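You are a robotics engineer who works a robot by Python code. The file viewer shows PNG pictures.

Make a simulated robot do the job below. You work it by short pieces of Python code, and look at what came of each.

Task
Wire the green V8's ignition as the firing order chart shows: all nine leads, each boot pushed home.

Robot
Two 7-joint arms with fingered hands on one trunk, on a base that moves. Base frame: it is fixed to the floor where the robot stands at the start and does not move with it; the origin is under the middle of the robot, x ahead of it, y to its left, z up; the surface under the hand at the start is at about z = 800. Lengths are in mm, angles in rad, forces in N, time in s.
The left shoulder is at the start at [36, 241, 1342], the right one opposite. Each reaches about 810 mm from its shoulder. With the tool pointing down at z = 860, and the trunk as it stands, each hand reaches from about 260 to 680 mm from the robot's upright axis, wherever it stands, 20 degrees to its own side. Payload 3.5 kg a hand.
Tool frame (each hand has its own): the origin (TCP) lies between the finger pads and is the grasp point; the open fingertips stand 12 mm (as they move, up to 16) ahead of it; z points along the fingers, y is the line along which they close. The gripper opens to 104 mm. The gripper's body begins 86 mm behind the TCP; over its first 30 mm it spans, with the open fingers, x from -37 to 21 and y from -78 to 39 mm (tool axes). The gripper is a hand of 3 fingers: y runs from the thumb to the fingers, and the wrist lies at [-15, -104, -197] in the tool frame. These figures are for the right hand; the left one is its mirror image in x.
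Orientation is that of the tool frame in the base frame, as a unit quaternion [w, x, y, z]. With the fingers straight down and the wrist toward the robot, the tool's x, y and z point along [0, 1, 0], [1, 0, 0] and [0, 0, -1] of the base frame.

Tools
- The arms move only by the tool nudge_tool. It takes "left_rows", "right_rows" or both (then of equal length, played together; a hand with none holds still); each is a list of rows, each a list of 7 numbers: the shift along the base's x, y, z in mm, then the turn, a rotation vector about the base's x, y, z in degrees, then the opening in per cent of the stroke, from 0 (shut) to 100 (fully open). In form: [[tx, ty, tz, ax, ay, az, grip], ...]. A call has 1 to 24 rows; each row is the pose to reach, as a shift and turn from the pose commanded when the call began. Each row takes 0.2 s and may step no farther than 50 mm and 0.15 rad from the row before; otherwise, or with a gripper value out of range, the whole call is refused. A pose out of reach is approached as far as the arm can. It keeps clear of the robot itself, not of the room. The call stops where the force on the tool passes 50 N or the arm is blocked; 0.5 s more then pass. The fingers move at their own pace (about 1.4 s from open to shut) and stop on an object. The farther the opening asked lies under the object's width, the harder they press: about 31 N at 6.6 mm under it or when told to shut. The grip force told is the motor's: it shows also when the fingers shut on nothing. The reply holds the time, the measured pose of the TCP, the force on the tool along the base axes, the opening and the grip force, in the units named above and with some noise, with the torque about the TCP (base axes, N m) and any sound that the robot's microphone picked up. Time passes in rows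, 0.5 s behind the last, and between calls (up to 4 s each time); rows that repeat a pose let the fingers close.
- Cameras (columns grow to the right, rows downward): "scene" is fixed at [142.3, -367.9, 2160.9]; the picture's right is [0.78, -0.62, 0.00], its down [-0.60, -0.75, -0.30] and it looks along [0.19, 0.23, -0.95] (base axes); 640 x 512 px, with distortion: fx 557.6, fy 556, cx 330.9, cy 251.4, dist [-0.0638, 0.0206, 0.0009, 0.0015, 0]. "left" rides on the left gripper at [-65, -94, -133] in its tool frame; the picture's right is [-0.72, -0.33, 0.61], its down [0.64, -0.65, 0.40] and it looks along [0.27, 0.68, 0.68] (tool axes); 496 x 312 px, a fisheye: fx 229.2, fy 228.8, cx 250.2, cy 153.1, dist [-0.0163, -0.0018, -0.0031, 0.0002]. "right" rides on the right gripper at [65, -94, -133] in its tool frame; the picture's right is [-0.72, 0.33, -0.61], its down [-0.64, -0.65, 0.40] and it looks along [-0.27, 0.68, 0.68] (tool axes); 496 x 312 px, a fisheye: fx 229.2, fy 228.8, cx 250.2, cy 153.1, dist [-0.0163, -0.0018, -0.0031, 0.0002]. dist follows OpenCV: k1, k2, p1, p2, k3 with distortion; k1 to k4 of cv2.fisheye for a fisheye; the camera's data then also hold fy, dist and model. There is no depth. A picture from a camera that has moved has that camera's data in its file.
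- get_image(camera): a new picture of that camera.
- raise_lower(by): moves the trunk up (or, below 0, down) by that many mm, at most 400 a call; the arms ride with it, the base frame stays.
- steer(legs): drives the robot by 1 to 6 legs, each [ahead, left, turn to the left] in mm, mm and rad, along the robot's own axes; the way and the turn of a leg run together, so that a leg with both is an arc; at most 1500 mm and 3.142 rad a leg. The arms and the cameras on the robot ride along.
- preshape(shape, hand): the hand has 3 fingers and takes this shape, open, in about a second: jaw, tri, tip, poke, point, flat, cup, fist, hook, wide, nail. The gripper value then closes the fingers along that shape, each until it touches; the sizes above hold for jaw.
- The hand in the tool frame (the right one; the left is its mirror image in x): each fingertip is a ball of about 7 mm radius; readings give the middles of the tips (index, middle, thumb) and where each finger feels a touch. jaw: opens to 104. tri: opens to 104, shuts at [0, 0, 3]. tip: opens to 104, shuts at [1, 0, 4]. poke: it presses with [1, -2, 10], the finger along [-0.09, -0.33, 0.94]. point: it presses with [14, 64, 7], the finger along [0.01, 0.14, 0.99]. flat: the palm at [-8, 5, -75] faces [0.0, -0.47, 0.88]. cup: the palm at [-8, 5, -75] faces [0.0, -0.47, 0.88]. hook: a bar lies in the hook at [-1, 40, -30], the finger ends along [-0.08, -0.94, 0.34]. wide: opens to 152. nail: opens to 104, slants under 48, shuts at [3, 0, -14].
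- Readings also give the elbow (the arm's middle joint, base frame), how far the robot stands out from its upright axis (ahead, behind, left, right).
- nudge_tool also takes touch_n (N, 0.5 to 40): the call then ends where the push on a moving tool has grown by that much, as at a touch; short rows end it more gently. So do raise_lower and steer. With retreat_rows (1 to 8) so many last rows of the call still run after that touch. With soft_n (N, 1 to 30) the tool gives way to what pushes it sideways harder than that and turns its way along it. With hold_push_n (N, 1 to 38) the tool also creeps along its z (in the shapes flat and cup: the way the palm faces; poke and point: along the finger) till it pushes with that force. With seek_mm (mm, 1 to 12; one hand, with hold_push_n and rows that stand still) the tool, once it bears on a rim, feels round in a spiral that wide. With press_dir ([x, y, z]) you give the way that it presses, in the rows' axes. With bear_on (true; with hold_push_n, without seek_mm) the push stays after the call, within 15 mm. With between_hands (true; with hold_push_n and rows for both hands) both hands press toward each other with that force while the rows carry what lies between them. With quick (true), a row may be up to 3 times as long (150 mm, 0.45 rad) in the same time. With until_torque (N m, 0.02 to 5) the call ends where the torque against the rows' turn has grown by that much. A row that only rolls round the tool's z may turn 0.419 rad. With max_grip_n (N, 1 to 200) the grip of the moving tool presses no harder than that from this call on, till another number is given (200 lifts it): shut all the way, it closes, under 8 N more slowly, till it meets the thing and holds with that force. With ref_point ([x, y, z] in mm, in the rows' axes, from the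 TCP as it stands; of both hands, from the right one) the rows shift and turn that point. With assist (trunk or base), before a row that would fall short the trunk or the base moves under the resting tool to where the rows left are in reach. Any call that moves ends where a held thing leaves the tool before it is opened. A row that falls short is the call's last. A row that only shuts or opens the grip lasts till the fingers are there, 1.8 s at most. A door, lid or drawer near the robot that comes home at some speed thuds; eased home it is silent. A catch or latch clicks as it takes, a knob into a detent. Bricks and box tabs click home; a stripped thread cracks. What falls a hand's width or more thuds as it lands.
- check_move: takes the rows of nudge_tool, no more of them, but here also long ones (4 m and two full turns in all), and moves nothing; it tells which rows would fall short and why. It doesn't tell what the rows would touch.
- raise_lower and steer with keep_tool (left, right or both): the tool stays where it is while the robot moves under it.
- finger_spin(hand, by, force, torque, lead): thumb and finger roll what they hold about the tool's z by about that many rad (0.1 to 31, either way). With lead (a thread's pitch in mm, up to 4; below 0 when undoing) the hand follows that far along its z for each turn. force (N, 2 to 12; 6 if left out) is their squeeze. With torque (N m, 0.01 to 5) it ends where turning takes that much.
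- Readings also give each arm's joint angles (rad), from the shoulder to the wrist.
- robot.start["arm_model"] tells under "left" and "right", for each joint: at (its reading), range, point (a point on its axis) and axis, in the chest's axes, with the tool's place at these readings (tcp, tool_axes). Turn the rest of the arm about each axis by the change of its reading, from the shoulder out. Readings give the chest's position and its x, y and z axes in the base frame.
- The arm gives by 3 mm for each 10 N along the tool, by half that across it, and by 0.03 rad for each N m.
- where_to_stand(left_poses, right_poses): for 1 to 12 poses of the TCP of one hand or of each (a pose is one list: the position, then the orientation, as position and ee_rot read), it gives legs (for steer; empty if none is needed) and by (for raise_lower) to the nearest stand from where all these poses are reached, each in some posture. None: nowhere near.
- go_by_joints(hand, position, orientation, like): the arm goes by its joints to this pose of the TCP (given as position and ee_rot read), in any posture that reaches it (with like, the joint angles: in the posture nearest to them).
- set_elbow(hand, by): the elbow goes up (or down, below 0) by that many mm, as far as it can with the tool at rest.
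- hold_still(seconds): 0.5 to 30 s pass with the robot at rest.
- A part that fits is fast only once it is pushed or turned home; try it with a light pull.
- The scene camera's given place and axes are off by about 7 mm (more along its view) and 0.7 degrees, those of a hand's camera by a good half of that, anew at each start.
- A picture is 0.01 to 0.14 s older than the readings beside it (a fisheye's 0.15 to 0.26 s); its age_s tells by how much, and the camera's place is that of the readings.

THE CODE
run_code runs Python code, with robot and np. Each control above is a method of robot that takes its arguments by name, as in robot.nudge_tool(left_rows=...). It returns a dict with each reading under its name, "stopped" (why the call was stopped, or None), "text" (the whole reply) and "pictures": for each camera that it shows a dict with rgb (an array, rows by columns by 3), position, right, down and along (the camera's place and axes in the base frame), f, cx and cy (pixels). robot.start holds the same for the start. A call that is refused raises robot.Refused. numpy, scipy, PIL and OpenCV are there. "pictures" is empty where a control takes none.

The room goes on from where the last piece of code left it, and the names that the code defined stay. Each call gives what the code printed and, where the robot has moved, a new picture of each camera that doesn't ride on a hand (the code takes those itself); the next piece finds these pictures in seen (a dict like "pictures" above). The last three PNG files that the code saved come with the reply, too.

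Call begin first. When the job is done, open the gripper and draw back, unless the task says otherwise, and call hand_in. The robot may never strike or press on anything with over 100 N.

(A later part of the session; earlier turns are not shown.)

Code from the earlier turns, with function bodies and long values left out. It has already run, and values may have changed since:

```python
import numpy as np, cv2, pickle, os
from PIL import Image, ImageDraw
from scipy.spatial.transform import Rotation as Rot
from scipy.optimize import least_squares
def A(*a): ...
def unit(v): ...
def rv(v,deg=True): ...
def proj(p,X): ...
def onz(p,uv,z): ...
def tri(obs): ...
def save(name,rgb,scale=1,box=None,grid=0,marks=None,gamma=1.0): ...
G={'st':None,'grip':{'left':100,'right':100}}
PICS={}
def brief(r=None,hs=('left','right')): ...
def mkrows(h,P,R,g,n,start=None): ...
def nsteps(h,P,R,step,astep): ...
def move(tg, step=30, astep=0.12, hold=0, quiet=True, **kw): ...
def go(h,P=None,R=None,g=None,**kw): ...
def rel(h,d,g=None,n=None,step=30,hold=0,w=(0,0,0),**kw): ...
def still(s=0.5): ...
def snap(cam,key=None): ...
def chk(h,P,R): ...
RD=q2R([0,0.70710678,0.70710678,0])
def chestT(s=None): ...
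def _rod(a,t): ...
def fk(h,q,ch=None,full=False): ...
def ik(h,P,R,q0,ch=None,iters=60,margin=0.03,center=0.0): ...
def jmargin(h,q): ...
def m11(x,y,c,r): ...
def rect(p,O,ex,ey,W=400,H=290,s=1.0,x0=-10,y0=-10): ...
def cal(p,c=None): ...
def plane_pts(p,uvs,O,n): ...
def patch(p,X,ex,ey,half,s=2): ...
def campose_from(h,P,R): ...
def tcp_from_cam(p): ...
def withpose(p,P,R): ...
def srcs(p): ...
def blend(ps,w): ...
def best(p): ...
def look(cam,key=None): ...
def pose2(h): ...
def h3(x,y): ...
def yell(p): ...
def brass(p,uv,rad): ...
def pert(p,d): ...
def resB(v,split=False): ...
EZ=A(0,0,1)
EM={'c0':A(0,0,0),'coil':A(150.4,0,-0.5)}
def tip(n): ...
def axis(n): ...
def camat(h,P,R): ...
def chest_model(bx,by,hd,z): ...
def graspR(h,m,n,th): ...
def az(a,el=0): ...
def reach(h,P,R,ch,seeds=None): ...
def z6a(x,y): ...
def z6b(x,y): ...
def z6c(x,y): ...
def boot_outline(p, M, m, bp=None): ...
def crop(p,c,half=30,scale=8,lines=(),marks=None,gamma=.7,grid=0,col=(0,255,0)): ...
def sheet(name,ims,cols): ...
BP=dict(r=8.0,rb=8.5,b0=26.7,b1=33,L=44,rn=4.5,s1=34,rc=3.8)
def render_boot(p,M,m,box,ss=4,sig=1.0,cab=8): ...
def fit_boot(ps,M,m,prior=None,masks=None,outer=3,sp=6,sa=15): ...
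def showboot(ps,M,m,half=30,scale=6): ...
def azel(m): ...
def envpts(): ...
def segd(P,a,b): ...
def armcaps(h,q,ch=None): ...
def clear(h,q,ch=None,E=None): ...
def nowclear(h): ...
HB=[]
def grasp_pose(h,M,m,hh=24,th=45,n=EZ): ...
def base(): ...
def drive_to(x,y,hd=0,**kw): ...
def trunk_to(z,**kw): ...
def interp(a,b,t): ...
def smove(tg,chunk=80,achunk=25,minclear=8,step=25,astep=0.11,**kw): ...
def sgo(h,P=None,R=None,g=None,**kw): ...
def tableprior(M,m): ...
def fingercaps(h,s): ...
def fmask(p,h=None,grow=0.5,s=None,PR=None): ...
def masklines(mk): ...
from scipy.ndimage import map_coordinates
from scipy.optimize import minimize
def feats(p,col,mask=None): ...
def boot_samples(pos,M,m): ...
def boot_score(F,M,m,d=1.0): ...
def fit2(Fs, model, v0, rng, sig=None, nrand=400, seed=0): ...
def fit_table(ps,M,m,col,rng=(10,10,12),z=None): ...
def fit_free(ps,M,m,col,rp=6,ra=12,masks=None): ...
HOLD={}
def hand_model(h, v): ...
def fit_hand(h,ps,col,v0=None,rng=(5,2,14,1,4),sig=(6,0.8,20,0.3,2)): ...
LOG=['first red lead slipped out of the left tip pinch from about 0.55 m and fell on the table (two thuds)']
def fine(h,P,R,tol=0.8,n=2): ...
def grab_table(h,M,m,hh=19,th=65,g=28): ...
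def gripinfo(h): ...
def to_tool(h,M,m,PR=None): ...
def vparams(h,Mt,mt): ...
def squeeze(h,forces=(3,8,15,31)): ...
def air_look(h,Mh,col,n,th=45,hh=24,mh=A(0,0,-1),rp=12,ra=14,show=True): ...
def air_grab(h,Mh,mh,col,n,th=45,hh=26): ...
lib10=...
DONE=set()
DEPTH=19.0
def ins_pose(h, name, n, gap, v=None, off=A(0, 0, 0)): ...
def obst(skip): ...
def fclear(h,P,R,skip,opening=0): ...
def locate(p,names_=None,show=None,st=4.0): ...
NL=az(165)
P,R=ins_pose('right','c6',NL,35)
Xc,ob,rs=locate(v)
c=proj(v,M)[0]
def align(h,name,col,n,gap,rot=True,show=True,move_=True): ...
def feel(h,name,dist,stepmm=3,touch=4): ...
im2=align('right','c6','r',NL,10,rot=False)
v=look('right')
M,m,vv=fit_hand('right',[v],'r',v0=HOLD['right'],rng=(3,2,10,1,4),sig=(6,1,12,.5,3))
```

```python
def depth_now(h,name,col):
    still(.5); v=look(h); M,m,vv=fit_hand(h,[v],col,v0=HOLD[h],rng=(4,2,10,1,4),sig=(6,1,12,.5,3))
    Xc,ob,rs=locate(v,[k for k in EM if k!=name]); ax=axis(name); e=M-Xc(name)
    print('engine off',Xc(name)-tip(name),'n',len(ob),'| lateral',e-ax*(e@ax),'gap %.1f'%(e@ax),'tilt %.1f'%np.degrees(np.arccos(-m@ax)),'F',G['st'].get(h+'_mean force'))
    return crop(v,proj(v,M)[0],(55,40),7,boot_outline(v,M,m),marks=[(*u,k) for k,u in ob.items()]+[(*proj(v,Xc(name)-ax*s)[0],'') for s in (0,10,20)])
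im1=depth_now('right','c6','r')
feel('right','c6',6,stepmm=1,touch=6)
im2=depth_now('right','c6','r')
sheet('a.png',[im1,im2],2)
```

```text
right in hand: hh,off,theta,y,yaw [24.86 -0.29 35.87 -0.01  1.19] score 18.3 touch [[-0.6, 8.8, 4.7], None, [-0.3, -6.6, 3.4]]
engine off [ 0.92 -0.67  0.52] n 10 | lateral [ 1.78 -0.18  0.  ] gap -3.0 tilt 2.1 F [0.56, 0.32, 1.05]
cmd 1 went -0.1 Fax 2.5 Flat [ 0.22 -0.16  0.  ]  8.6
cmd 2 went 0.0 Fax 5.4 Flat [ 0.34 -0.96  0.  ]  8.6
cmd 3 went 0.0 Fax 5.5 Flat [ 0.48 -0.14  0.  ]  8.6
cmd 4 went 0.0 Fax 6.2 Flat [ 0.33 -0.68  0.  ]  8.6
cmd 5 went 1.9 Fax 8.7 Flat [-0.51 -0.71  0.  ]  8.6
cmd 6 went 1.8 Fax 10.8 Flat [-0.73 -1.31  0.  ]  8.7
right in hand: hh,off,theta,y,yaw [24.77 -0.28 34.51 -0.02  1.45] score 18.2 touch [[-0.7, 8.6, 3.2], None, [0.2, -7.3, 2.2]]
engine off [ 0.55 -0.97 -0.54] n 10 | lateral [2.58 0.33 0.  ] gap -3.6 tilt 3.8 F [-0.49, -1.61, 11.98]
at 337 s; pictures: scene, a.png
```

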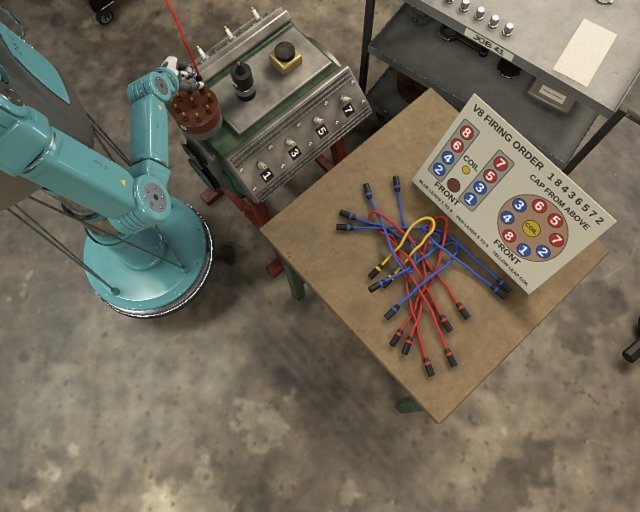

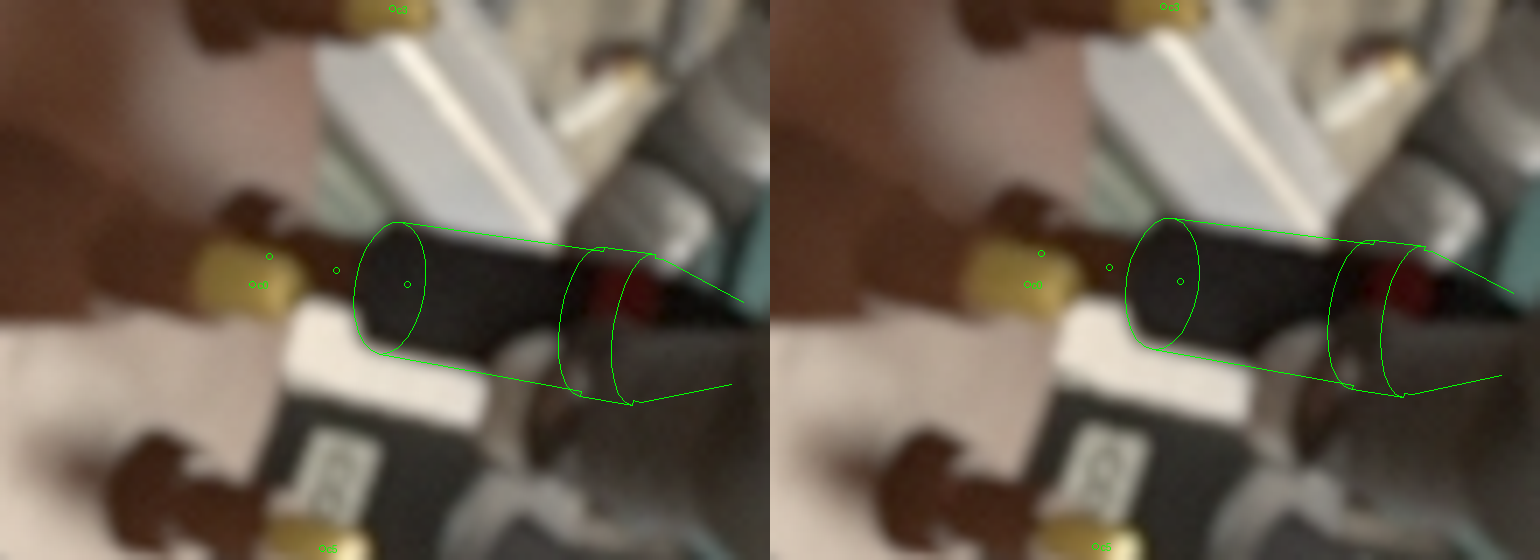

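```python
rel('right',(0,0,5),n=2); rel('right',(-2.3,-0.2,0),hold=1); print(G['st']['right_contact_force'])
feel('right','c6',22,stepmm=2,touch=6)
im2=depth_now('right','c6','r')
sheet('a.png',[im2],1)
```

```text
[2.6, -0.3, 1.9]
cmd 2 went 0.2 Fax 5.3 Flat [ 0.92 -0.03  0.  ]  8.7
cmd 4 went 1.6 Fax 10.3 Flat [ 0.24 -1.46  0.  ]  8.7
cmd 6 went 3.1 Fax 14.1 Flat [-0.45 -1.42  0.  ]  8.7
cmd 8 went 1.8 Fax 16.1 Flat [-1.3  -1.23  0.  ]  8.6
STOPPED: stopped in row 3 (right hand): the force on the tool changed by as much as was asked; the commanded pose now lies on the row's line, as far along as the tool got
cmd 10 went 6.1 Fax 13.9 Flat [0.42 0.86 0.  ]  7.9
right in hand: hh,off,theta,y,yaw [25.29 -0.35 28.12 -0.01  1.81] score 18.8 touch [[0.0, 8.9, 4.4], None, [-1.1, -6.2, 2.9]]
engine off [ 0.41 -0.38  1.62] n 10 | lateral [4.09 1.65 0.  ] gap -9.4 tilt 10.3 F [2.42, 2.03, -3.22]
at 344 s; pictures: scene, a.png
```

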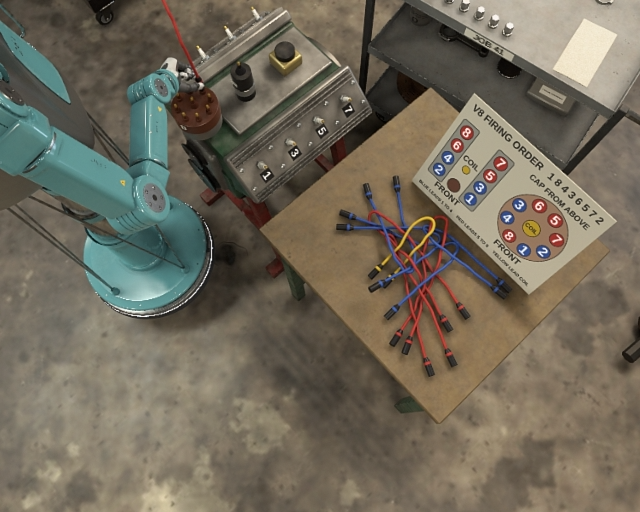

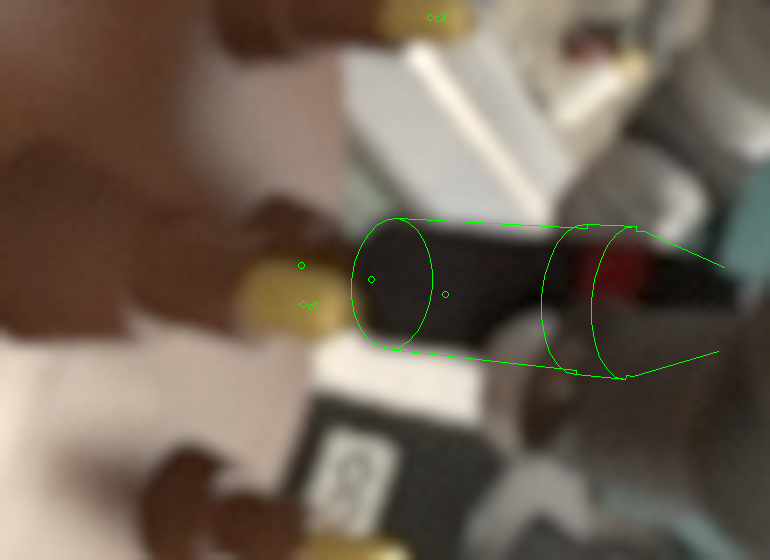

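```python
Rl=rv((-55,0,0))@RD
print(proj(camat('left',(400,640,1030),Rl),tip('c6')),reach('left',A(400,640,1030),Rl,chestT()))
sgo('left',A(420,700,1300),None,step=15); gripinfo('left'); gripinfo('right')
sgo('left',A(400,650,1060),Rl,step=15); still(1); gripinfo('left'); gripinfo('right'); brief()
vl=look('left'); vr=look('right')
save('l.png',vl['rgb'],2)
Image.fromarray(crop(vl,proj(vl,tip('c6'))[0],(60,50),9,marks=[(*proj(vl,tip('c6')-EZ*s)[0],'') for s in (-20,-10,0,10,20)],grid=10)).save('a.png')
```

```text
[[374.58 219.15]] (array([ 0.62,  0.85, -1.41,  1.54,  0.93,  0.09,  1.14]), np.float64(0.9727440568155032))
left w 7.3 gf 30.9 tips [[-6.2, 9.6, 4.2], [12.3, 10.5, 2.7], [1.4, -14.0, 2.3]] touch [[-6.0, 6.2, 4.4], [11.9, 7.0, 3.5], [1.6, -9.2, 2.6]]
right w 7.9 gf 31.4 tips [[-0.4, 13.4, 3.9], [-8.8, -2.7, -57.9], [-2.2, -11.7, 3.1]] touch [[0.4, 9.0, 4.1], None, [-1.2, -6.7, 3.8]]
left w 7.3 gf 30.9 tips [[-7.1, 8.8, 4.8], [12.3, 10.5, 2.7], [0.0, -13.5, 2.3]] touch [[-7.2, 4.8, 3.6], [11.5, 6.1, 3.7], [0.6, -9.9, 3.3]]
right w 8.1 gf 31.0 tips [[1.5, 12.9, 4.2], [-8.8, -2.7, -57.9], [-2.2, -11.7, 3.1]] touch [[-0.5, 9.2, 3.6], None, [-1.2, -7.2, 2.8]]
L [ 401.9  648.7 1058.7] F [0.8, 0.2, 0.5] T [0.04, 0.04, 0.03] w 7.3 gf 30.9 q [0.017, 0.471, -0.281, 1.648, 1.29, -0.677, 0.187]
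R [374.6 458.4 987.5] F [2.3, 2.3, -2.0] T [-0.02, -0.05, -0.02] w 8.1 gf 31.0 q [0.278, 0.482, -1.065, 1.759, -0.003, -0.682, -0.309]
  t 358.0 stopped None base [-25.8, 513.3, 0.008] chest [-20.0, 512.7, 1472.9] {'left_mean force': [0.01, 0.05, 0.12], 'left_touch': [[-7.2, 4.8, 3.6], [11.5, 6.1, 3.7], [0.6, -9.9, 3.3]], 'right_mean force': [2.12, 2.51, -2.43], 'right_touch': [[-0.5, 9.2, 3.6], None, [-1.2, -7.2, 2.8]]}
at 358 s; pictures: scene, l.png, a.png
```

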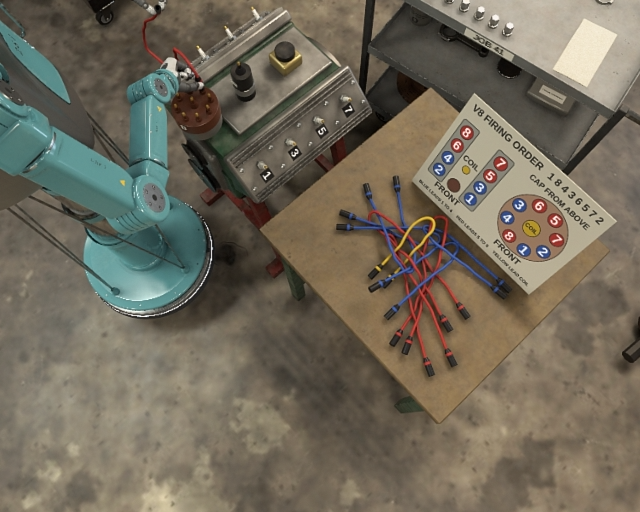

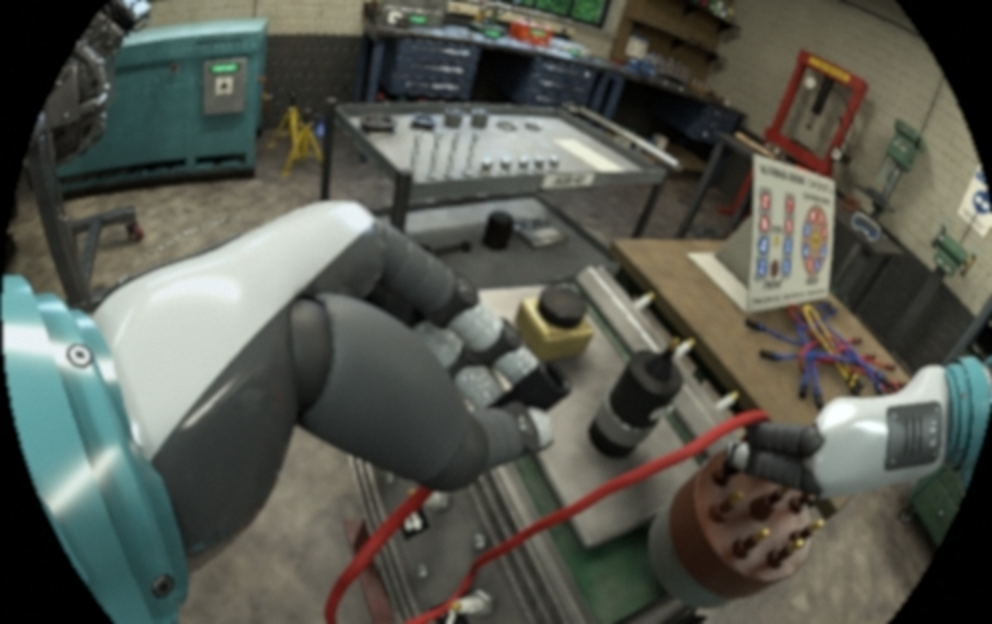

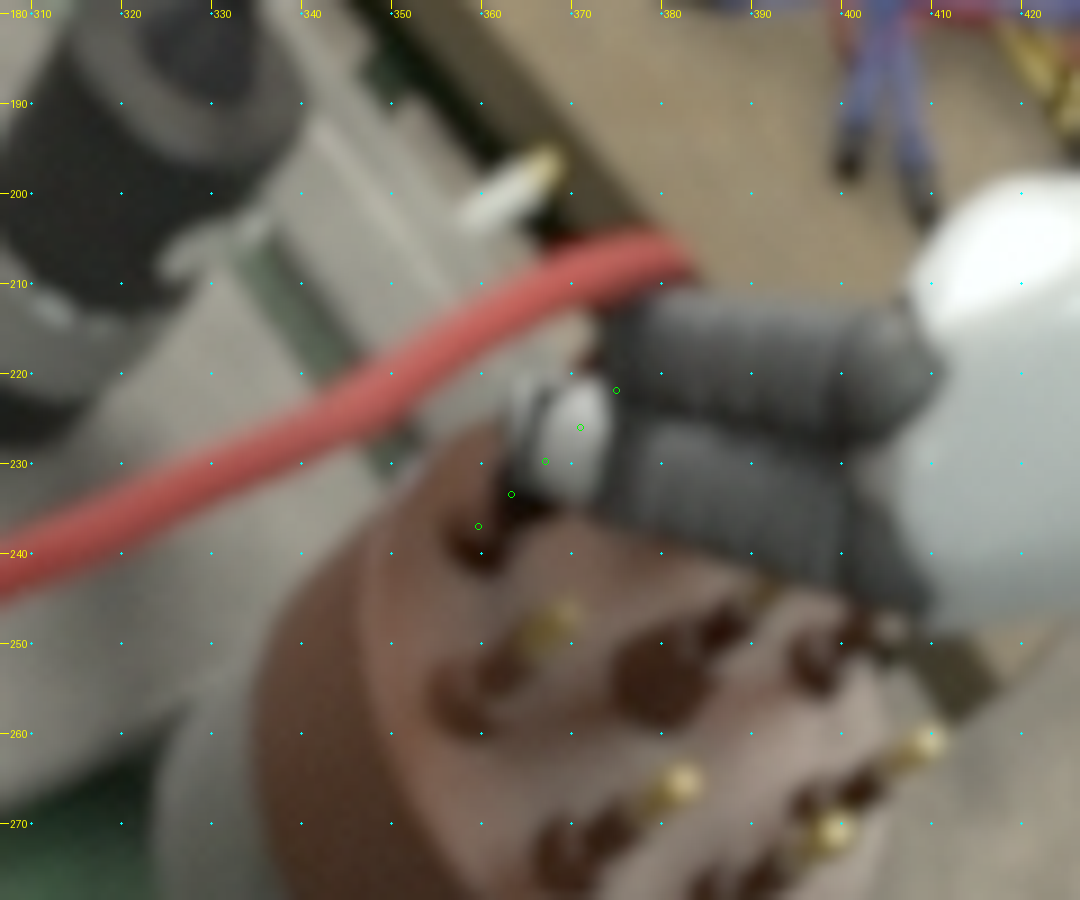

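```python
def F(h): 
    r=G['st']; return A(r.get(h+'_mean force',r[h+'_contact_force']))
for d in [(1,0,-0.7),(1,-1,0),(0.5,-1,0)]:
    rel('right',d,hold=3); print(d,F('right'),G['st']['right_wrist_torque'],G['st'].get('right_touch'))
im2=depth_now('right','c6','r')
sheet('a.png',[im2],1)
```

```text
(1, 0, -0.7) [ 2.03  3.28 -1.56] [0.0, -0.07, 0.0] [[-0.1, 8.8, 3.5], None, [-1.0, -7.6, 2.3]]
(1, -1, 0) [1.01 3.18 0.12] [0.0, 0.02, 0.03] [[-0.3, 8.6, 4.0], None, [-1.2, -6.6, 3.0]]
(0.5, -1, 0) [ 0.76  4.2  -1.58] [0.02, -0.04, 0.03] [[1.1, 9.3, 4.4], None, [-1.2, -7.0, 3.3]]
right in hand: hh,off,theta,y,yaw [26.14 -0.2  26.41  0.04  2.8 ] score 18.9 touch [[1.3, 8.5, 3.4], None, [-0.9, -7.8, 3.4]]
engine off [ 1.39 -0.97  1.05] n 10 | lateral [5.61 2.09 0.  ] gap -9.8 tilt 12.1 F [0.58, 3.81, -1.59]
at 362 s; pictures: scene, a.png
```

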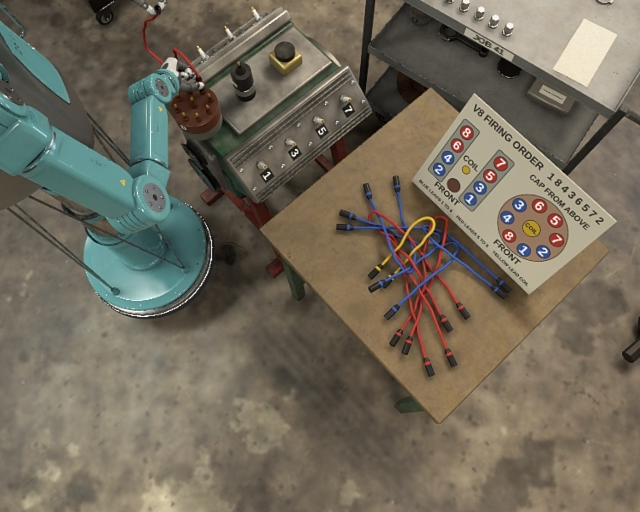

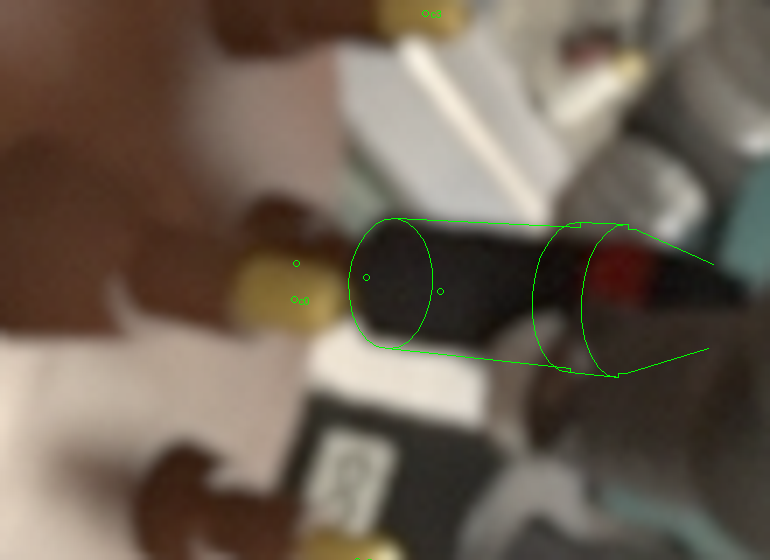

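```python
ks=[k for k in PICS if k[0]=='p' and PICS[k]['cam']=='right']; print([(k,PICS[k]['st']['time_s']) for k in ks[-12:]])
vA=[PICS[k] for k in ks if 323<PICS[k]['st']['time_s']<325][0]; vB=PICS[ks[-1]]
def enh(p,c,half=(38,22),scale=14,lines=()):
    q=dict(p); q['rgb']=np.clip(np.asarray(p['rgb']).astype(float)*2.2,0,255); return crop(q,c,half,scale,lines,gamma=.7,grid=5)
Mt,mt=hand_model('right',(24.9,-.4,38,0,1)); M=vA['P']+vA['R']@Mt; m=vA['R']@mt; c=proj(vA,M-m*22)[0]
sheet('a.png',[enh(vA,c,lines=boot_outline(vA,M,m)),enh(vB,c,lines=masklines(fmask(vB,grow=0)))],1)
```

```text
[('p87', 301.2), ('p88', 308.4), ('p89', 319.3), ('p90', 324.4), ('p91', 324.4), ('p92', 325.4), ('p93', 330.4), ('p94', 330.9), ('p95', 337.0), ('p96', 344.4), ('p98', 358.0), ('p99', 361.5)]
at 362 s; pictures: a.png
```

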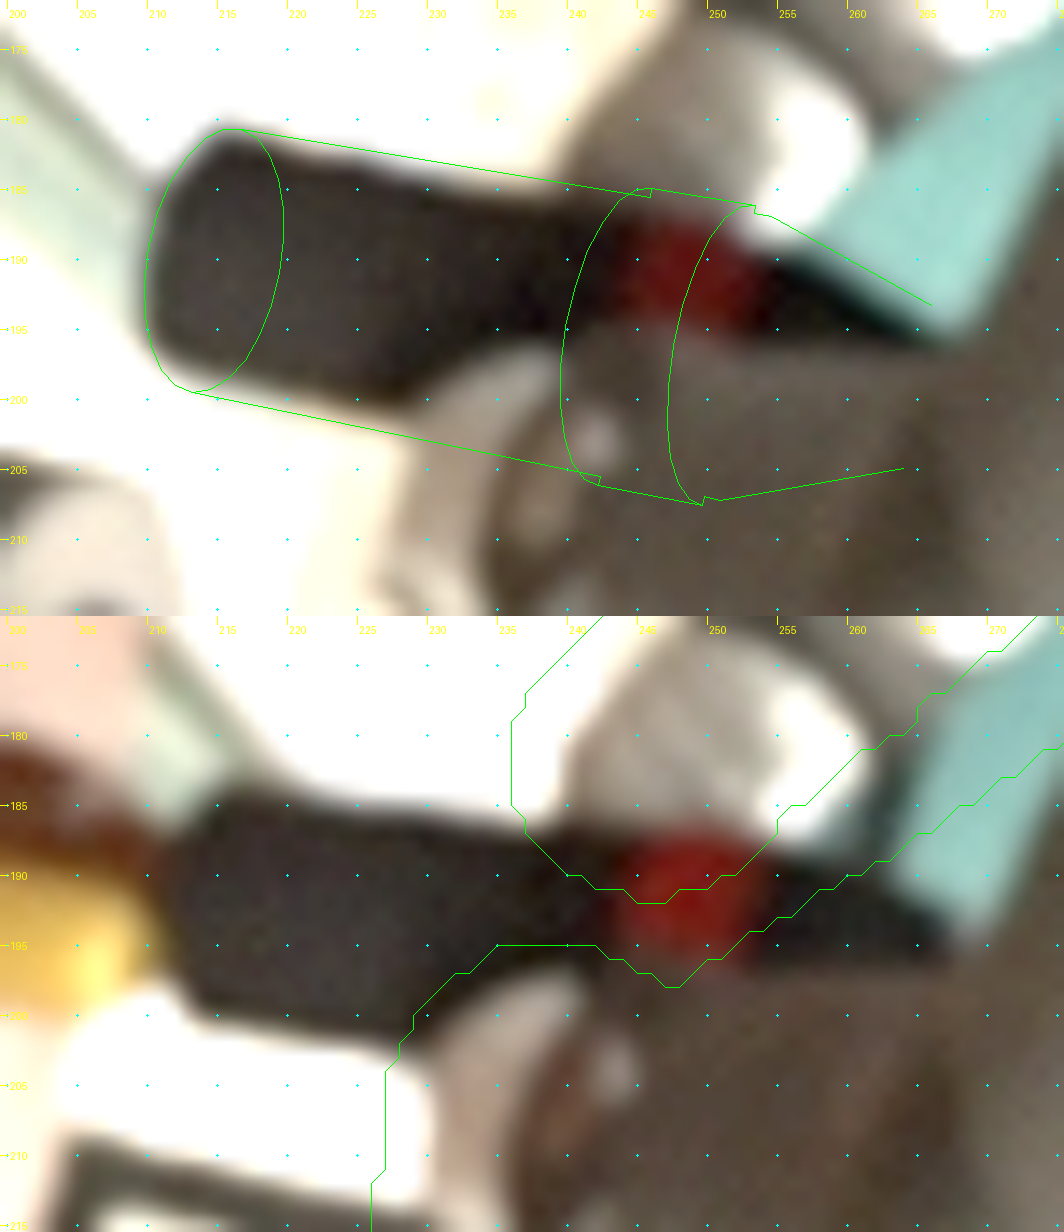

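```python
rel('right',(-0.5,2,0)); r=rel('right',(0,0,20),n=5,touch_n=15); print(F('right')); gripinfo('right')
Pp=A(430,560,1140); print(proj(vl,[Pp,Pp-A(0,0,25)]),vl['position'])
sgo('right',A(390,460,1120),None,step=15); sgo('right',A(400,540,1135),None,step=15); still(1)
vl=look('left'); vr=look('right'); gripinfo('right')
Mt,mt=hand_model('right',HOLD['right']); M=vr['P']+vr['R']@Mt; m=vr['R']@mt
save('l.png',vl['rgb'],2); sheet('a.png',showboot([vl,vr],M,m,40,8),2)
```

```text
STOPPED: stopped in row 5 (right hand): the held thing left the tool; the commanded pose is now the measured one
[-0.2  0.4 -0.6]
right w 0.1 gf 17.3 tips [[4.2, -8.2, -0.5], [-9.8, -3.9, -47.7], [-5.9, 3.9, -0.5]] touch None
[[361.58  95.26]
 [349.75 119.  ]] [ 310.03  718.5  1187.89]
STOPPED: stopped in row 1 (right hand): the held thing left the tool; the commanded pose is now the measured one
  off right 55.3 mm 0.1 deg
ABORT []
right w 0.1 gf 31.4 tips [[3.2, -5.1, 1.0], [-9.0, -3.4, -47.8], [-6.4, 1.9, 0.3]] touch None
at 372 s; pictures: scene, l.png, a.png
```

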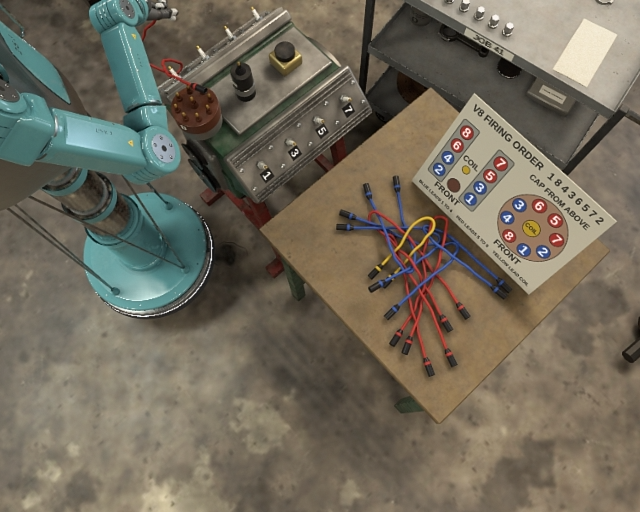

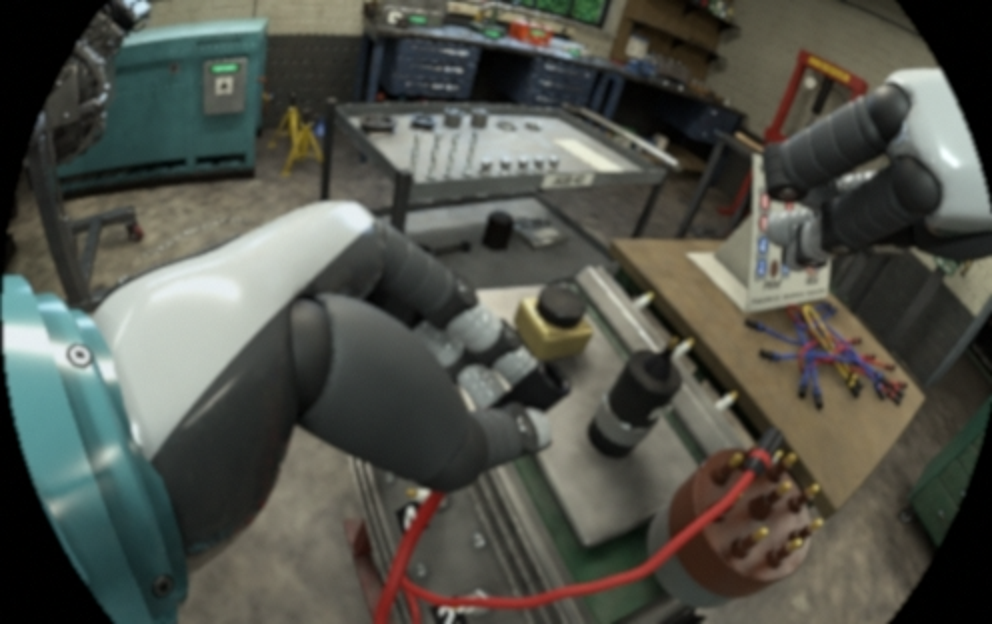

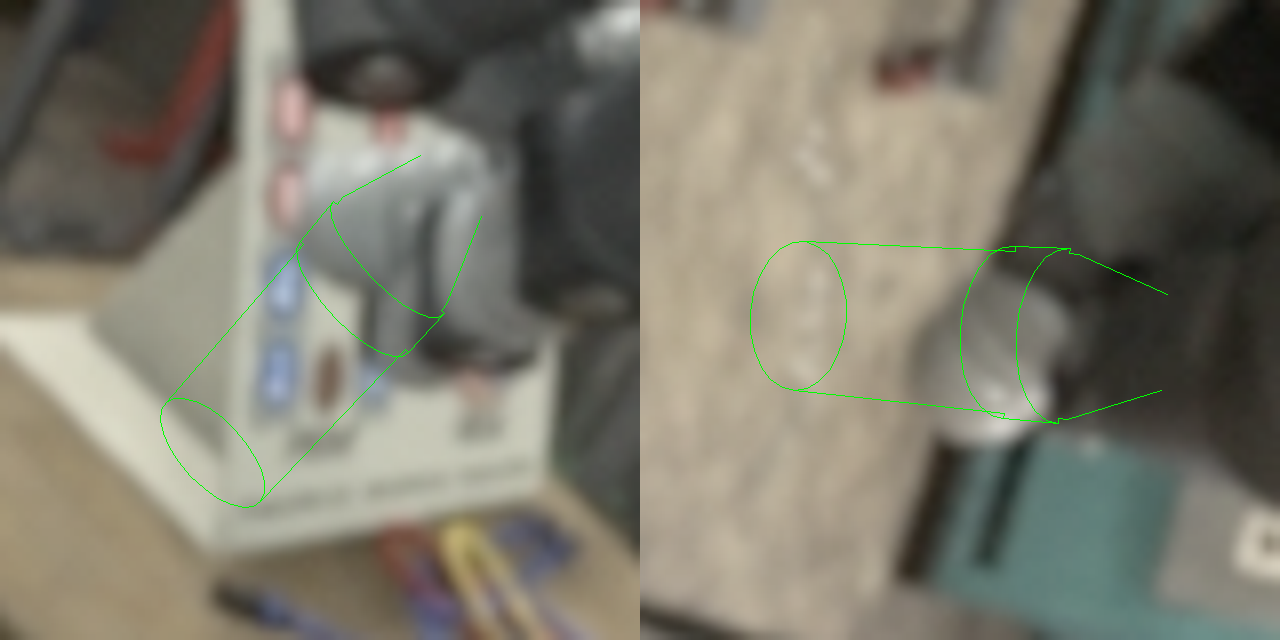

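```python
LOG.append('second boot of first red lead popped from the right pinch over the cap and lay on it (other end stayed in hand)')
class Halt(Exception): pass
def must(ok):
    if ok is False or (isinstance(ok,dict) and ok.get('stopped')): raise Halt('stopped')
rel('right',(0,0,0),g=36,max_grip_n=200)
must(sgo('right',A(330,420,1150),None))
must(sgo('left',A(400,660,1400),rv((-65,0,0))@RD,step=15)); must(sgo('left',A(380,620,1700),None,step=15)); gripinfo('left')
sets=[('y',['rc0','rc1','rc2','lc1','lc2','lc4'],A(427.7,-159.8,808.5),unit([-28.5,-3.5,-6.9])),('r',['rc2','rc5','lc4','lc0'],*HB[0]),('r',['p86','p87'],A(489.2,2.5,943.9),az(352,-81))]
BP0=dict(BP)
for col,ks,M,m in sets:
    Fs=[feats(PICS[k],col,fmask(PICS[k])) for k in ks]; a_=unit(np.cross(m,[.3,.5,.81])); b_=np.cross(m,a_)
    def f(v):
        BP.update(b0=v[5],b1=v[6],L=v[7],r=v[8],rb=v[8]+.5); mm=unit(m+a_*np.radians(v[3])+b_*np.radians(v[4]))
        return -sum(boot_score(Fe,M+v[:3],mm) for Fe in Fs)
    r=minimize(f,[0,0,0,0,0,26.7,33,44,8],method='Powell',options=dict(xtol=.02,ftol=1e-3)); print(col,r.x,r.fun/len(ks))
BP.update(BP0)
```

```text
left w 7.0 gf 30.6 tips [[-6.1, 8.9, 3.9], [11.0, 10.2, 3.9], [0.4, -13.6, 2.4]] touch [[-5.5, 4.7, 4.0], [11.6, 6.8, 4.2], [0.4, -8.9, 3.1]]
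y [-1.5  -0.19 -0.53 -0.61 -1.6  25.36 36.66 42.44  7.56] -27.095187158547702
r [ 0.16 -0.23  0.68  0.25  0.59 25.06 35.25 43.11  7.45] -29.74000083982444
r [-0.13 -0.   -0.48  2.82 -6.65 28.66 38.66 46.92  6.56] -30.70543597512795
at 393 s; pictures: scene
```

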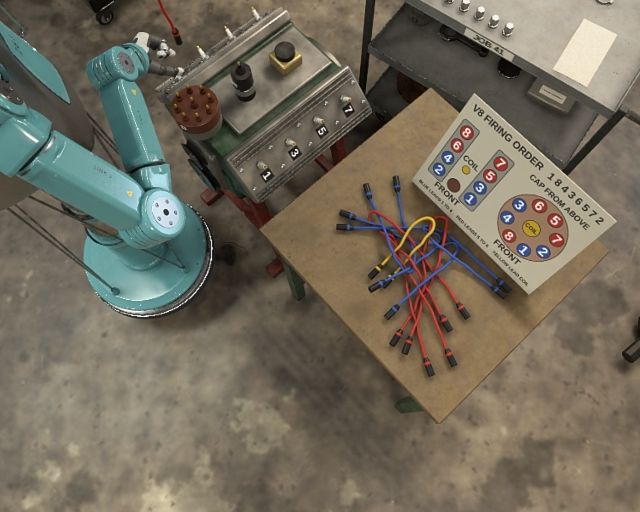

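```python
lib11=r'''
def feats(p,col,mask=None):
    a=cv2.GaussianBlur(np.asarray(p['rgb']).astype(np.float32),(0,0),0.5); R_,G_,B_=a[...,0],a[...,1],a[...,2]
    I=a.mean(2); loc=cv2.GaussianBlur(cv2.dilate(I,np.ones((7,7),np.uint8)),(0,0),4)
    c=np.maximum({'r':R_-1.35*G_,'b':B_-R_,'y':G_-1.35*B_}[col],0); cl=cv2.GaussianBlur(cv2.dilate(c,np.ones((17,17),np.uint8)),(0,0),2)
    return dict(p=p,I=I,In=loc+10,c=c,cn=cl+8,mask=np.zeros(I.shape,np.float32) if mask is None else cv2.GaussianBlur(mask.astype(np.float32),(0,0),0.6),pos=p['position'])
def boot_score(F,M,m,d=1.0):
    X,N,T=boot_samples(F['pos'],M,m); uv=proj(F['p'],np.vstack([X,X+N*0.5])); n=uv[len(X):]-uv[:len(X)]; uv=uv[:len(X)]
    n/=np.linalg.norm(n,axis=1)[:,None]+1e-9; o=(uv+n*d)[:,::-1].T; i=(uv-n*d)[:,::-1].T; c=uv[:,::-1].T
    S=lambda im,c:map_coordinates(im,c,order=1,mode='nearest')
    g=np.where(T==0,(S(F['I'],o)-S(F['I'],i))/S(F['In'],c)/0.35,(S(F['c'],i)-S(F['c'],o))/S(F['cn'],c)/0.35)/np.sqrt(d)
    w=1-np.maximum(S(F['mask'],o),S(F['mask'],i))
    return np.sum(w*g/(1+0.5*np.abs(g))*np.where(T==0,1,1.5)+(1-w)*0.3)
def thumbmask(p,grow=-0.8,y=None):
    h=p['cam']; s=dict(p['st'])
    if y is not None: s[h+'_fingertips']=[[0,12,4],[0,0,-55],[0,y,3]]
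    mk=np.zeros(p['rgb'].shape[:2],np.uint8)
    for a,b,r in fingercaps(h,s)[-3:]:
        for t in np.linspace(0,1,10):
            X=p['P']+p['R']@(a+(b-a)*t); uv=proj(p,X)[0]; d=np.linalg.norm(X-p['position'])
            cv2.circle(mk,(int(uv[0]*16),int(uv[1]*16)),int(16*p['f']*(r+grow)/d),1,-1,cv2.LINE_8,4)
    return mk
def fit_hand(h,ps,col,v0=None,rng=(4,2,14,1,14),sig=(8,1.0,25,0.5,15),quiet=False,store=True,masks=None):
    p0=ps[0]; s=p0['st']; tc=s.get(h+'_touch')
    v0=A(v0 if v0 is not None else HOLD[h]).copy(); v0[1]=0; v0[3]=0.3
    Fs=[feats(p,col,thumbmask(p,y=-13) if p['cam']==h else (masks[i] if masks else None)) for i,p in enumerate(ps)]
    ex=len(ps)>1
    def model(v):
        M,m=hand_model(h,v[:5]); return p0['P']+p0['R']@M,p0['R']@m
    if not ex: v,sc=fit2(Fs,model,v0,rng,sig)
    else:
        # the second camera's pose is free by about a millimetre
        rs=np.random.RandomState(0); V0=np.r_[v0,0,0,0]; RG=np.r_[rng,1.5,1.5,1.5]; SG=np.r_[sig,.9,.9,.9]
        def f(v,d):
            M,m=model(v); return -boot_score(Fs[0],M,m,d)-sum(boot_score(Fe,M+v[5:],m,d) for Fe in Fs[1:])+0.5*np.sum(((v-V0)/SG)**2)
        V=V0+RG*rs.uniform(-1,1,(500,8)); V[0]=V0; c=np.array([f(v,2.5) for v in V]); out=[]
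        for v in V[np.argsort(c)[:3]]:
            for d,k in ((2.0,.25),(1.0,.15),(1.0,.08)):
                r=minimize(f,v,args=(d,),method='Nelder-Mead',options=dict(initial_simplex=np.vstack([v,v+np.diag(RG*k)]),xatol=.05,fatol=.01,maxfev=500,adaptive=True)); v=r.x
            out.append((r.fun,v))
        out.sort(key=lambda t:t[0]); v=out[0][1]; sc=-out[0][0]/len(Fs); G['d2']=v[5:]; v=v[:5]
    if store: HOLD[h]=v
    if not quiet: print(h,'in hand: hh,off,theta,y,yaw',v,'score %.1f'%sc,'touch',tc,G['d2'] if ex else '')
    return (*model(v),v)
'''
open('lib11.py','w').write(lib11); exec(lib11)
for col,ks,M,m in sets[:2]:
    Fs=[feats(PICS[k],col,fmask(PICS[k])) for k in ks]; a_=unit(np.cross(m,[.3,.5,.81])); b_=np.cross(m,a_)
    def f(v):
        BP.update(b0=v[5],b1=v[6],L=v[7],r=v[8],rb=v[8]+.5); mm=unit(m+a_*np.radians(v[3])+b_*np.radians(v[4]))
        return -sum(boot_score(Fe,M+v[:3],mm) for Fe in Fs)
    r=minimize(f,[0,0,0,0,0,26.7,33,44,8],method='Powell',options=dict(xtol=.02,ftol=1e-3)); print(col,r.x,r.fun/len(ks))
BP.update(BP0); BP.update(b0=26.7,b1=34.3)
ims=[]
for k in ['p88','p89','p90','p92','p95','p99']:
    M,m,v=fit_hand('right',[PICS[k]],'r',v0=(25,0,45,0,-5),store=False); ims.append(crop(PICS[k],proj(PICS[k],M-m*22)[0],(38,22),7,boot_outline(PICS[k],M,m)+masklines(thumbmask(PICS[k],y=-13)),gamma=.55))
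M,m,s=fit_free([PICS['p86'],PICS['p87']],*sets[2][2:],'r',ra=20); print(M,azel(m),s)
sheet('a.png',ims,3)
```

```text
y [-1.58 -0.05 -0.53 -0.46 -1.85 27.56 34.84 44.56  7.79] -34.71245667160339
r [ 0.34 -0.18  0.53  0.3   1.   26.49 33.45 44.1   7.62] -38.477318052856035
right in hand: hh,off,theta,y,yaw [24.39 -1.95 47.07 -0.37  1.9 ] score 22.7 touch [[-1.0, 9.2, 3.7], None, [0.1, -6.7, 4.3]] 
right in hand: hh,off,theta,y,yaw [25.17 -1.6  47.57 -0.16 -0.08] score 24.6 touch [[1.2, 8.9, 4.0], None, [0.3, -6.9, 2.9]] 
right in hand: hh,off,theta,y,yaw [25.09 -1.63 44.93 -0.18  0.45] score 27.9 touch [[-0.3, 8.9, 4.5], None, [0.4, -7.0, 3.3]] 
right in hand: hh,off,theta,y,yaw [25.06 -1.7  45.05 -0.24  0.91] score 27.8 touch [[-0.2, 8.3, 3.4], None, [-0.2, -7.1, 2.5]] 
right in hand: hh,off,theta,y,yaw [24.18 -1.64 43.59 -0.19 -0.7 ] score 26.7 touch [[-0.7, 8.6, 3.2], None, [0.2, -7.3, 2.2]] 
right in hand: hh,off,theta,y,yaw [24.13 -1.6  39.59 -0.17 -1.66] score 27.5 touch [[1.3, 8.5, 3.4], None, [-0.9, -7.8, 3.4]] 
[487.5    1.62 944.18] (337.1, -81.7) 34.74957466192858
at 393 s; pictures: a.png
```

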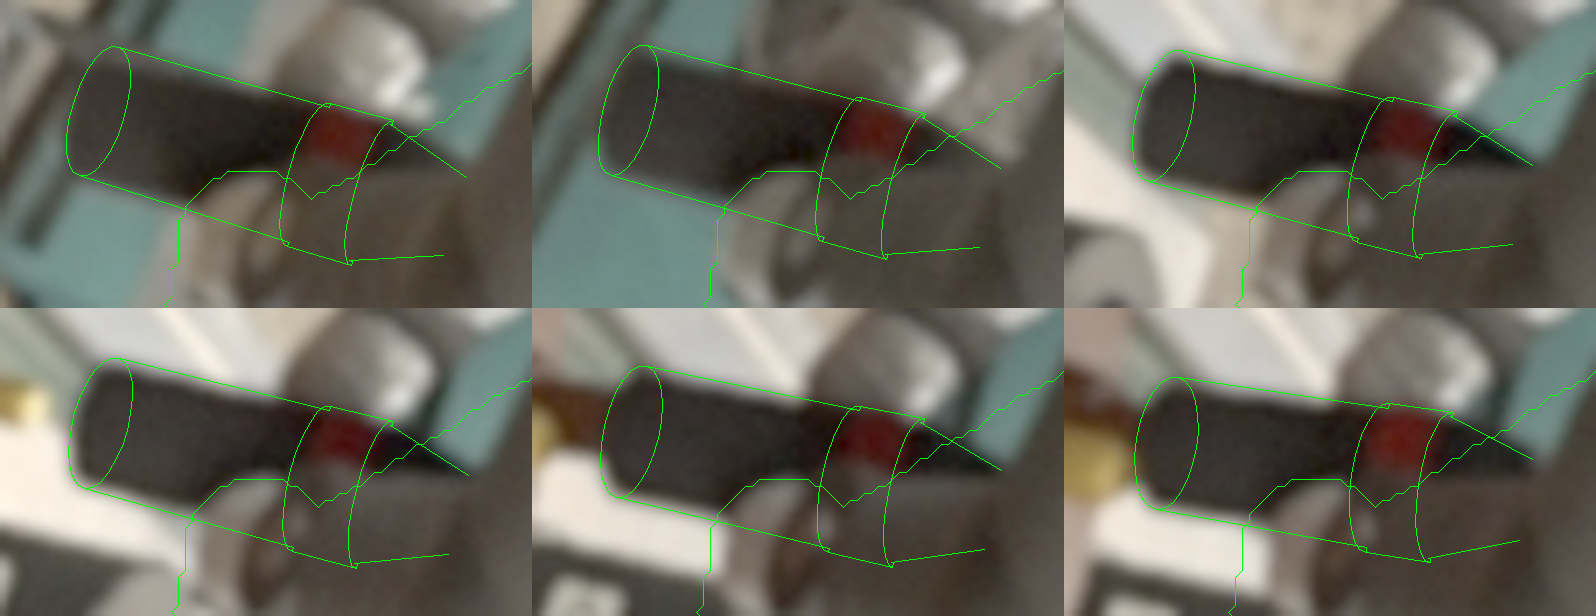

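```python
BP.update(b0=27,b1=34,r=7.8,rb=8.3)
S=look('scene'); print(onz(S,(179,41),1020))
Mh=onz(S,(179,41),1020); mh=A(0,0,-1)
Pg,Rg=grasp_pose('right',Mh,mh,hh=25,th=45,n=az(180))
must(sgo('right',Pg+A(-70,-70,40),Rg,g=36)); still(.5); v1=look('right')
save('r.png',v1['rgb'],3,grid=20,marks=proj(v1,[Mh,Mh+A(0,0,44)]))
```

```text
[ 397.03  560.22 1020.  ]
at 402 s; pictures: scene, r.png
```

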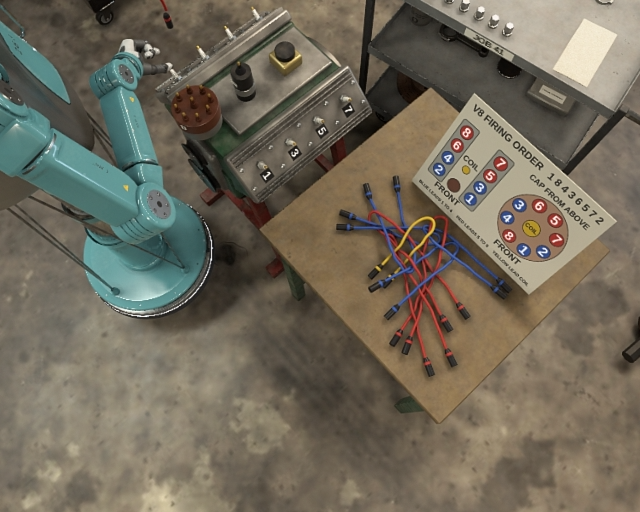

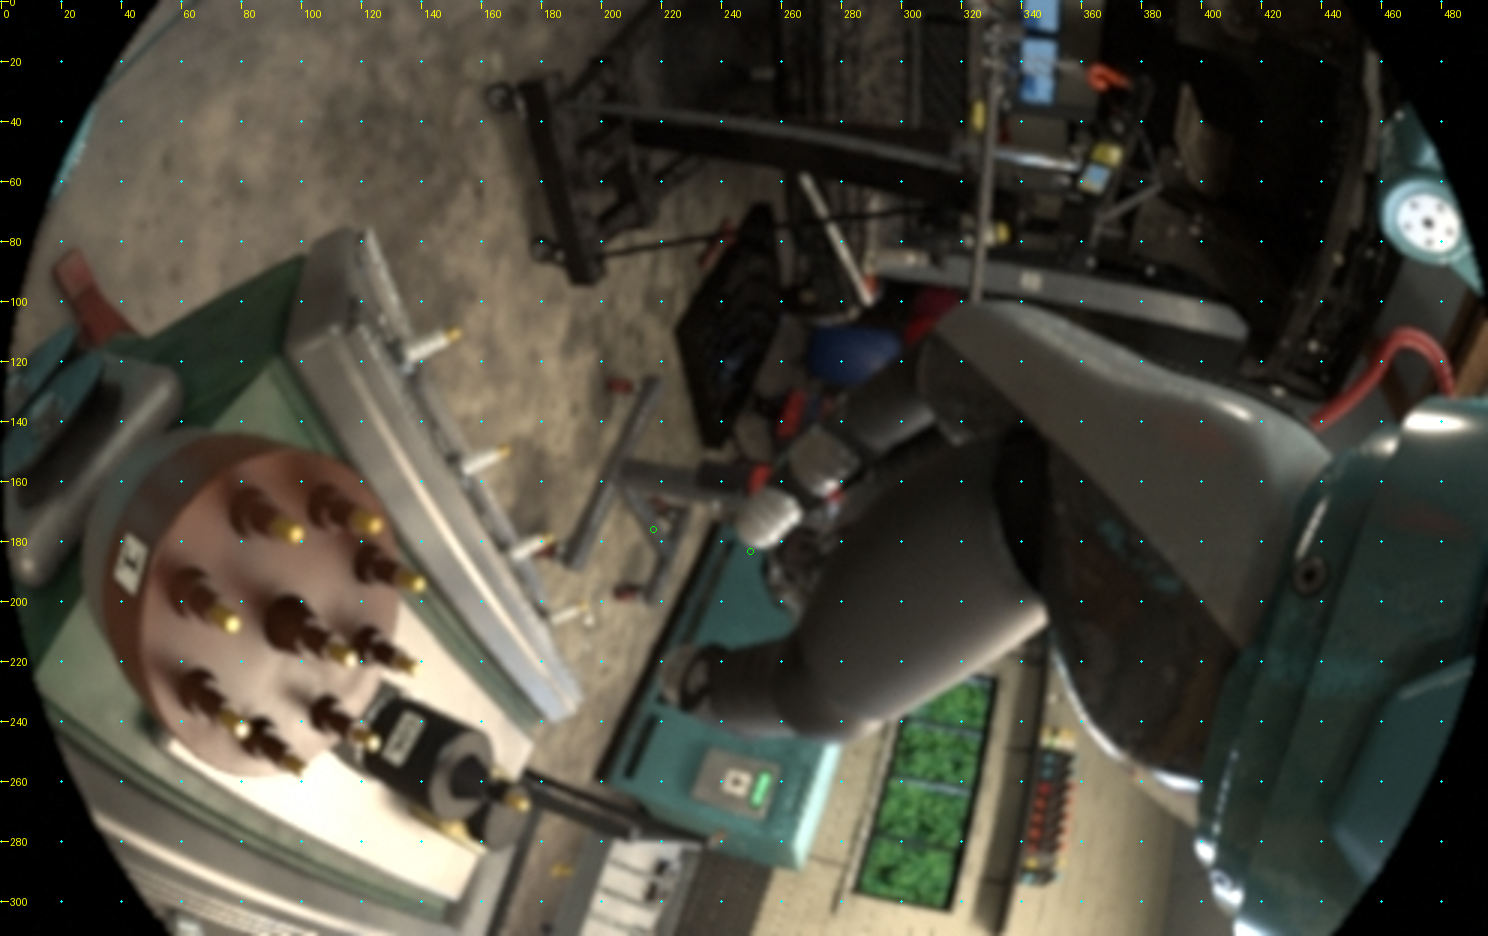

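```python
still(4); S=look('scene'); v1=look('right')
B,e=tri([(v1,(253,158.5)),(S,(167,19.5))]); print(B,e)
Mh=B-A(0,0,30); mh=A(0,0,-1)
def air_views(h,Mh,ns,mh=A(0,0,-1),up=75,back=70):
    vs=[]
    for a_ in ns:
        Pg,Rg=grasp_pose(h,Mh,A(0,0,-1),hh=25,th=45,n=az(a_))
        must(sgo(h,Pg+az(a_)*back+A(0,0,up)-Rg[:,1]*15,Rg,g=36)); still(.5); vs.append(look(h))
    return vs
vs=air_views('right',Mh,(215,140)); S=look('scene')
M,m,s=fit_free(vs,Mh,mh,'r',rp=14,ra=20); print(M,azel(m),s)
sheet('a.png',showboot(vs+[S],M,m,40,5),3)
```

```text
[ 401.18  606.76 1052.19] [[-0.15  0.17]
 [-0.33 -0.16]]
[ 413.14  617.48 1022.78] (301.5, -88.4) 38.010758977935815
at 416 s; pictures: scene, a.png
```

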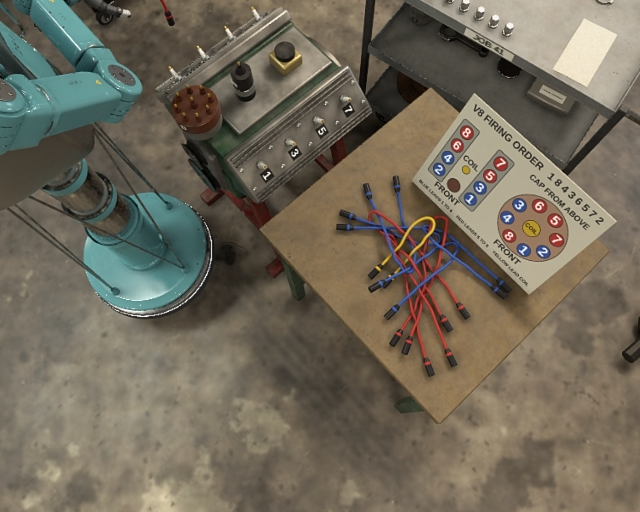

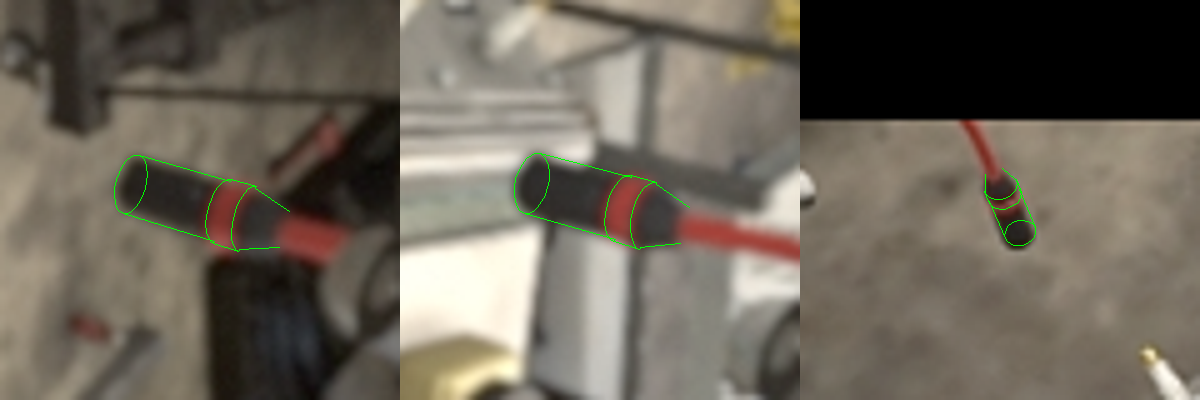

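```python
def bandpx(p,uv,col,rad=9):
    a=np.asarray(p['rgb']).astype(float); c=np.maximum({'r':a[...,0]-1.35*a[...,1],'b':a[...,2]-a[...,0],'y':a[...,1]-1.35*a[...,2]}[col],0)
    yy,xx=np.mgrid[:c.shape[0],:c.shape[1]]; u=A(uv)
    for i in range(5):
        w=c*(np.hypot(xx-u[0],yy-u[1])<rad); w=np.maximum(w-w.max()*.3,0); u=A((w*xx).sum(),(w*yy).sum())/(w.sum()+1e-9)
    return u
def swing(h,M,m,col,n=5):
    U=[]
    for i in range(n):
        still(.5); p=look(h,'tmp'); U.append(bandpx(p,proj(p,M-m*30.5)[0],col,8)-proj(p,M-m*30.5)[0])
    U=np.array(U); print('swing px',np.ptp(U,axis=0),'mean',U.mean(0)); return np.ptp(U,axis=0).max()
swing('right',M,m,'r'); still(8); swing('right',M,m,'r'); gripinfo('left')
```

```text
swing px [0.23 0.41] mean [-2.44 -1.23]
swing px [0.08 0.06] mean [-2.35 -1.41]
left w 7.7 gf 30.9 tips [[-5.8, 9.3, 3.7], [10.0, 10.4, 2.8], [0.0, -13.2, 1.7]] touch [[-5.5, 5.3, 4.3], [11.2, 6.7, 3.7], [-0.9, -8.5, 2.8]]
at 429 s; pictures: scene
```

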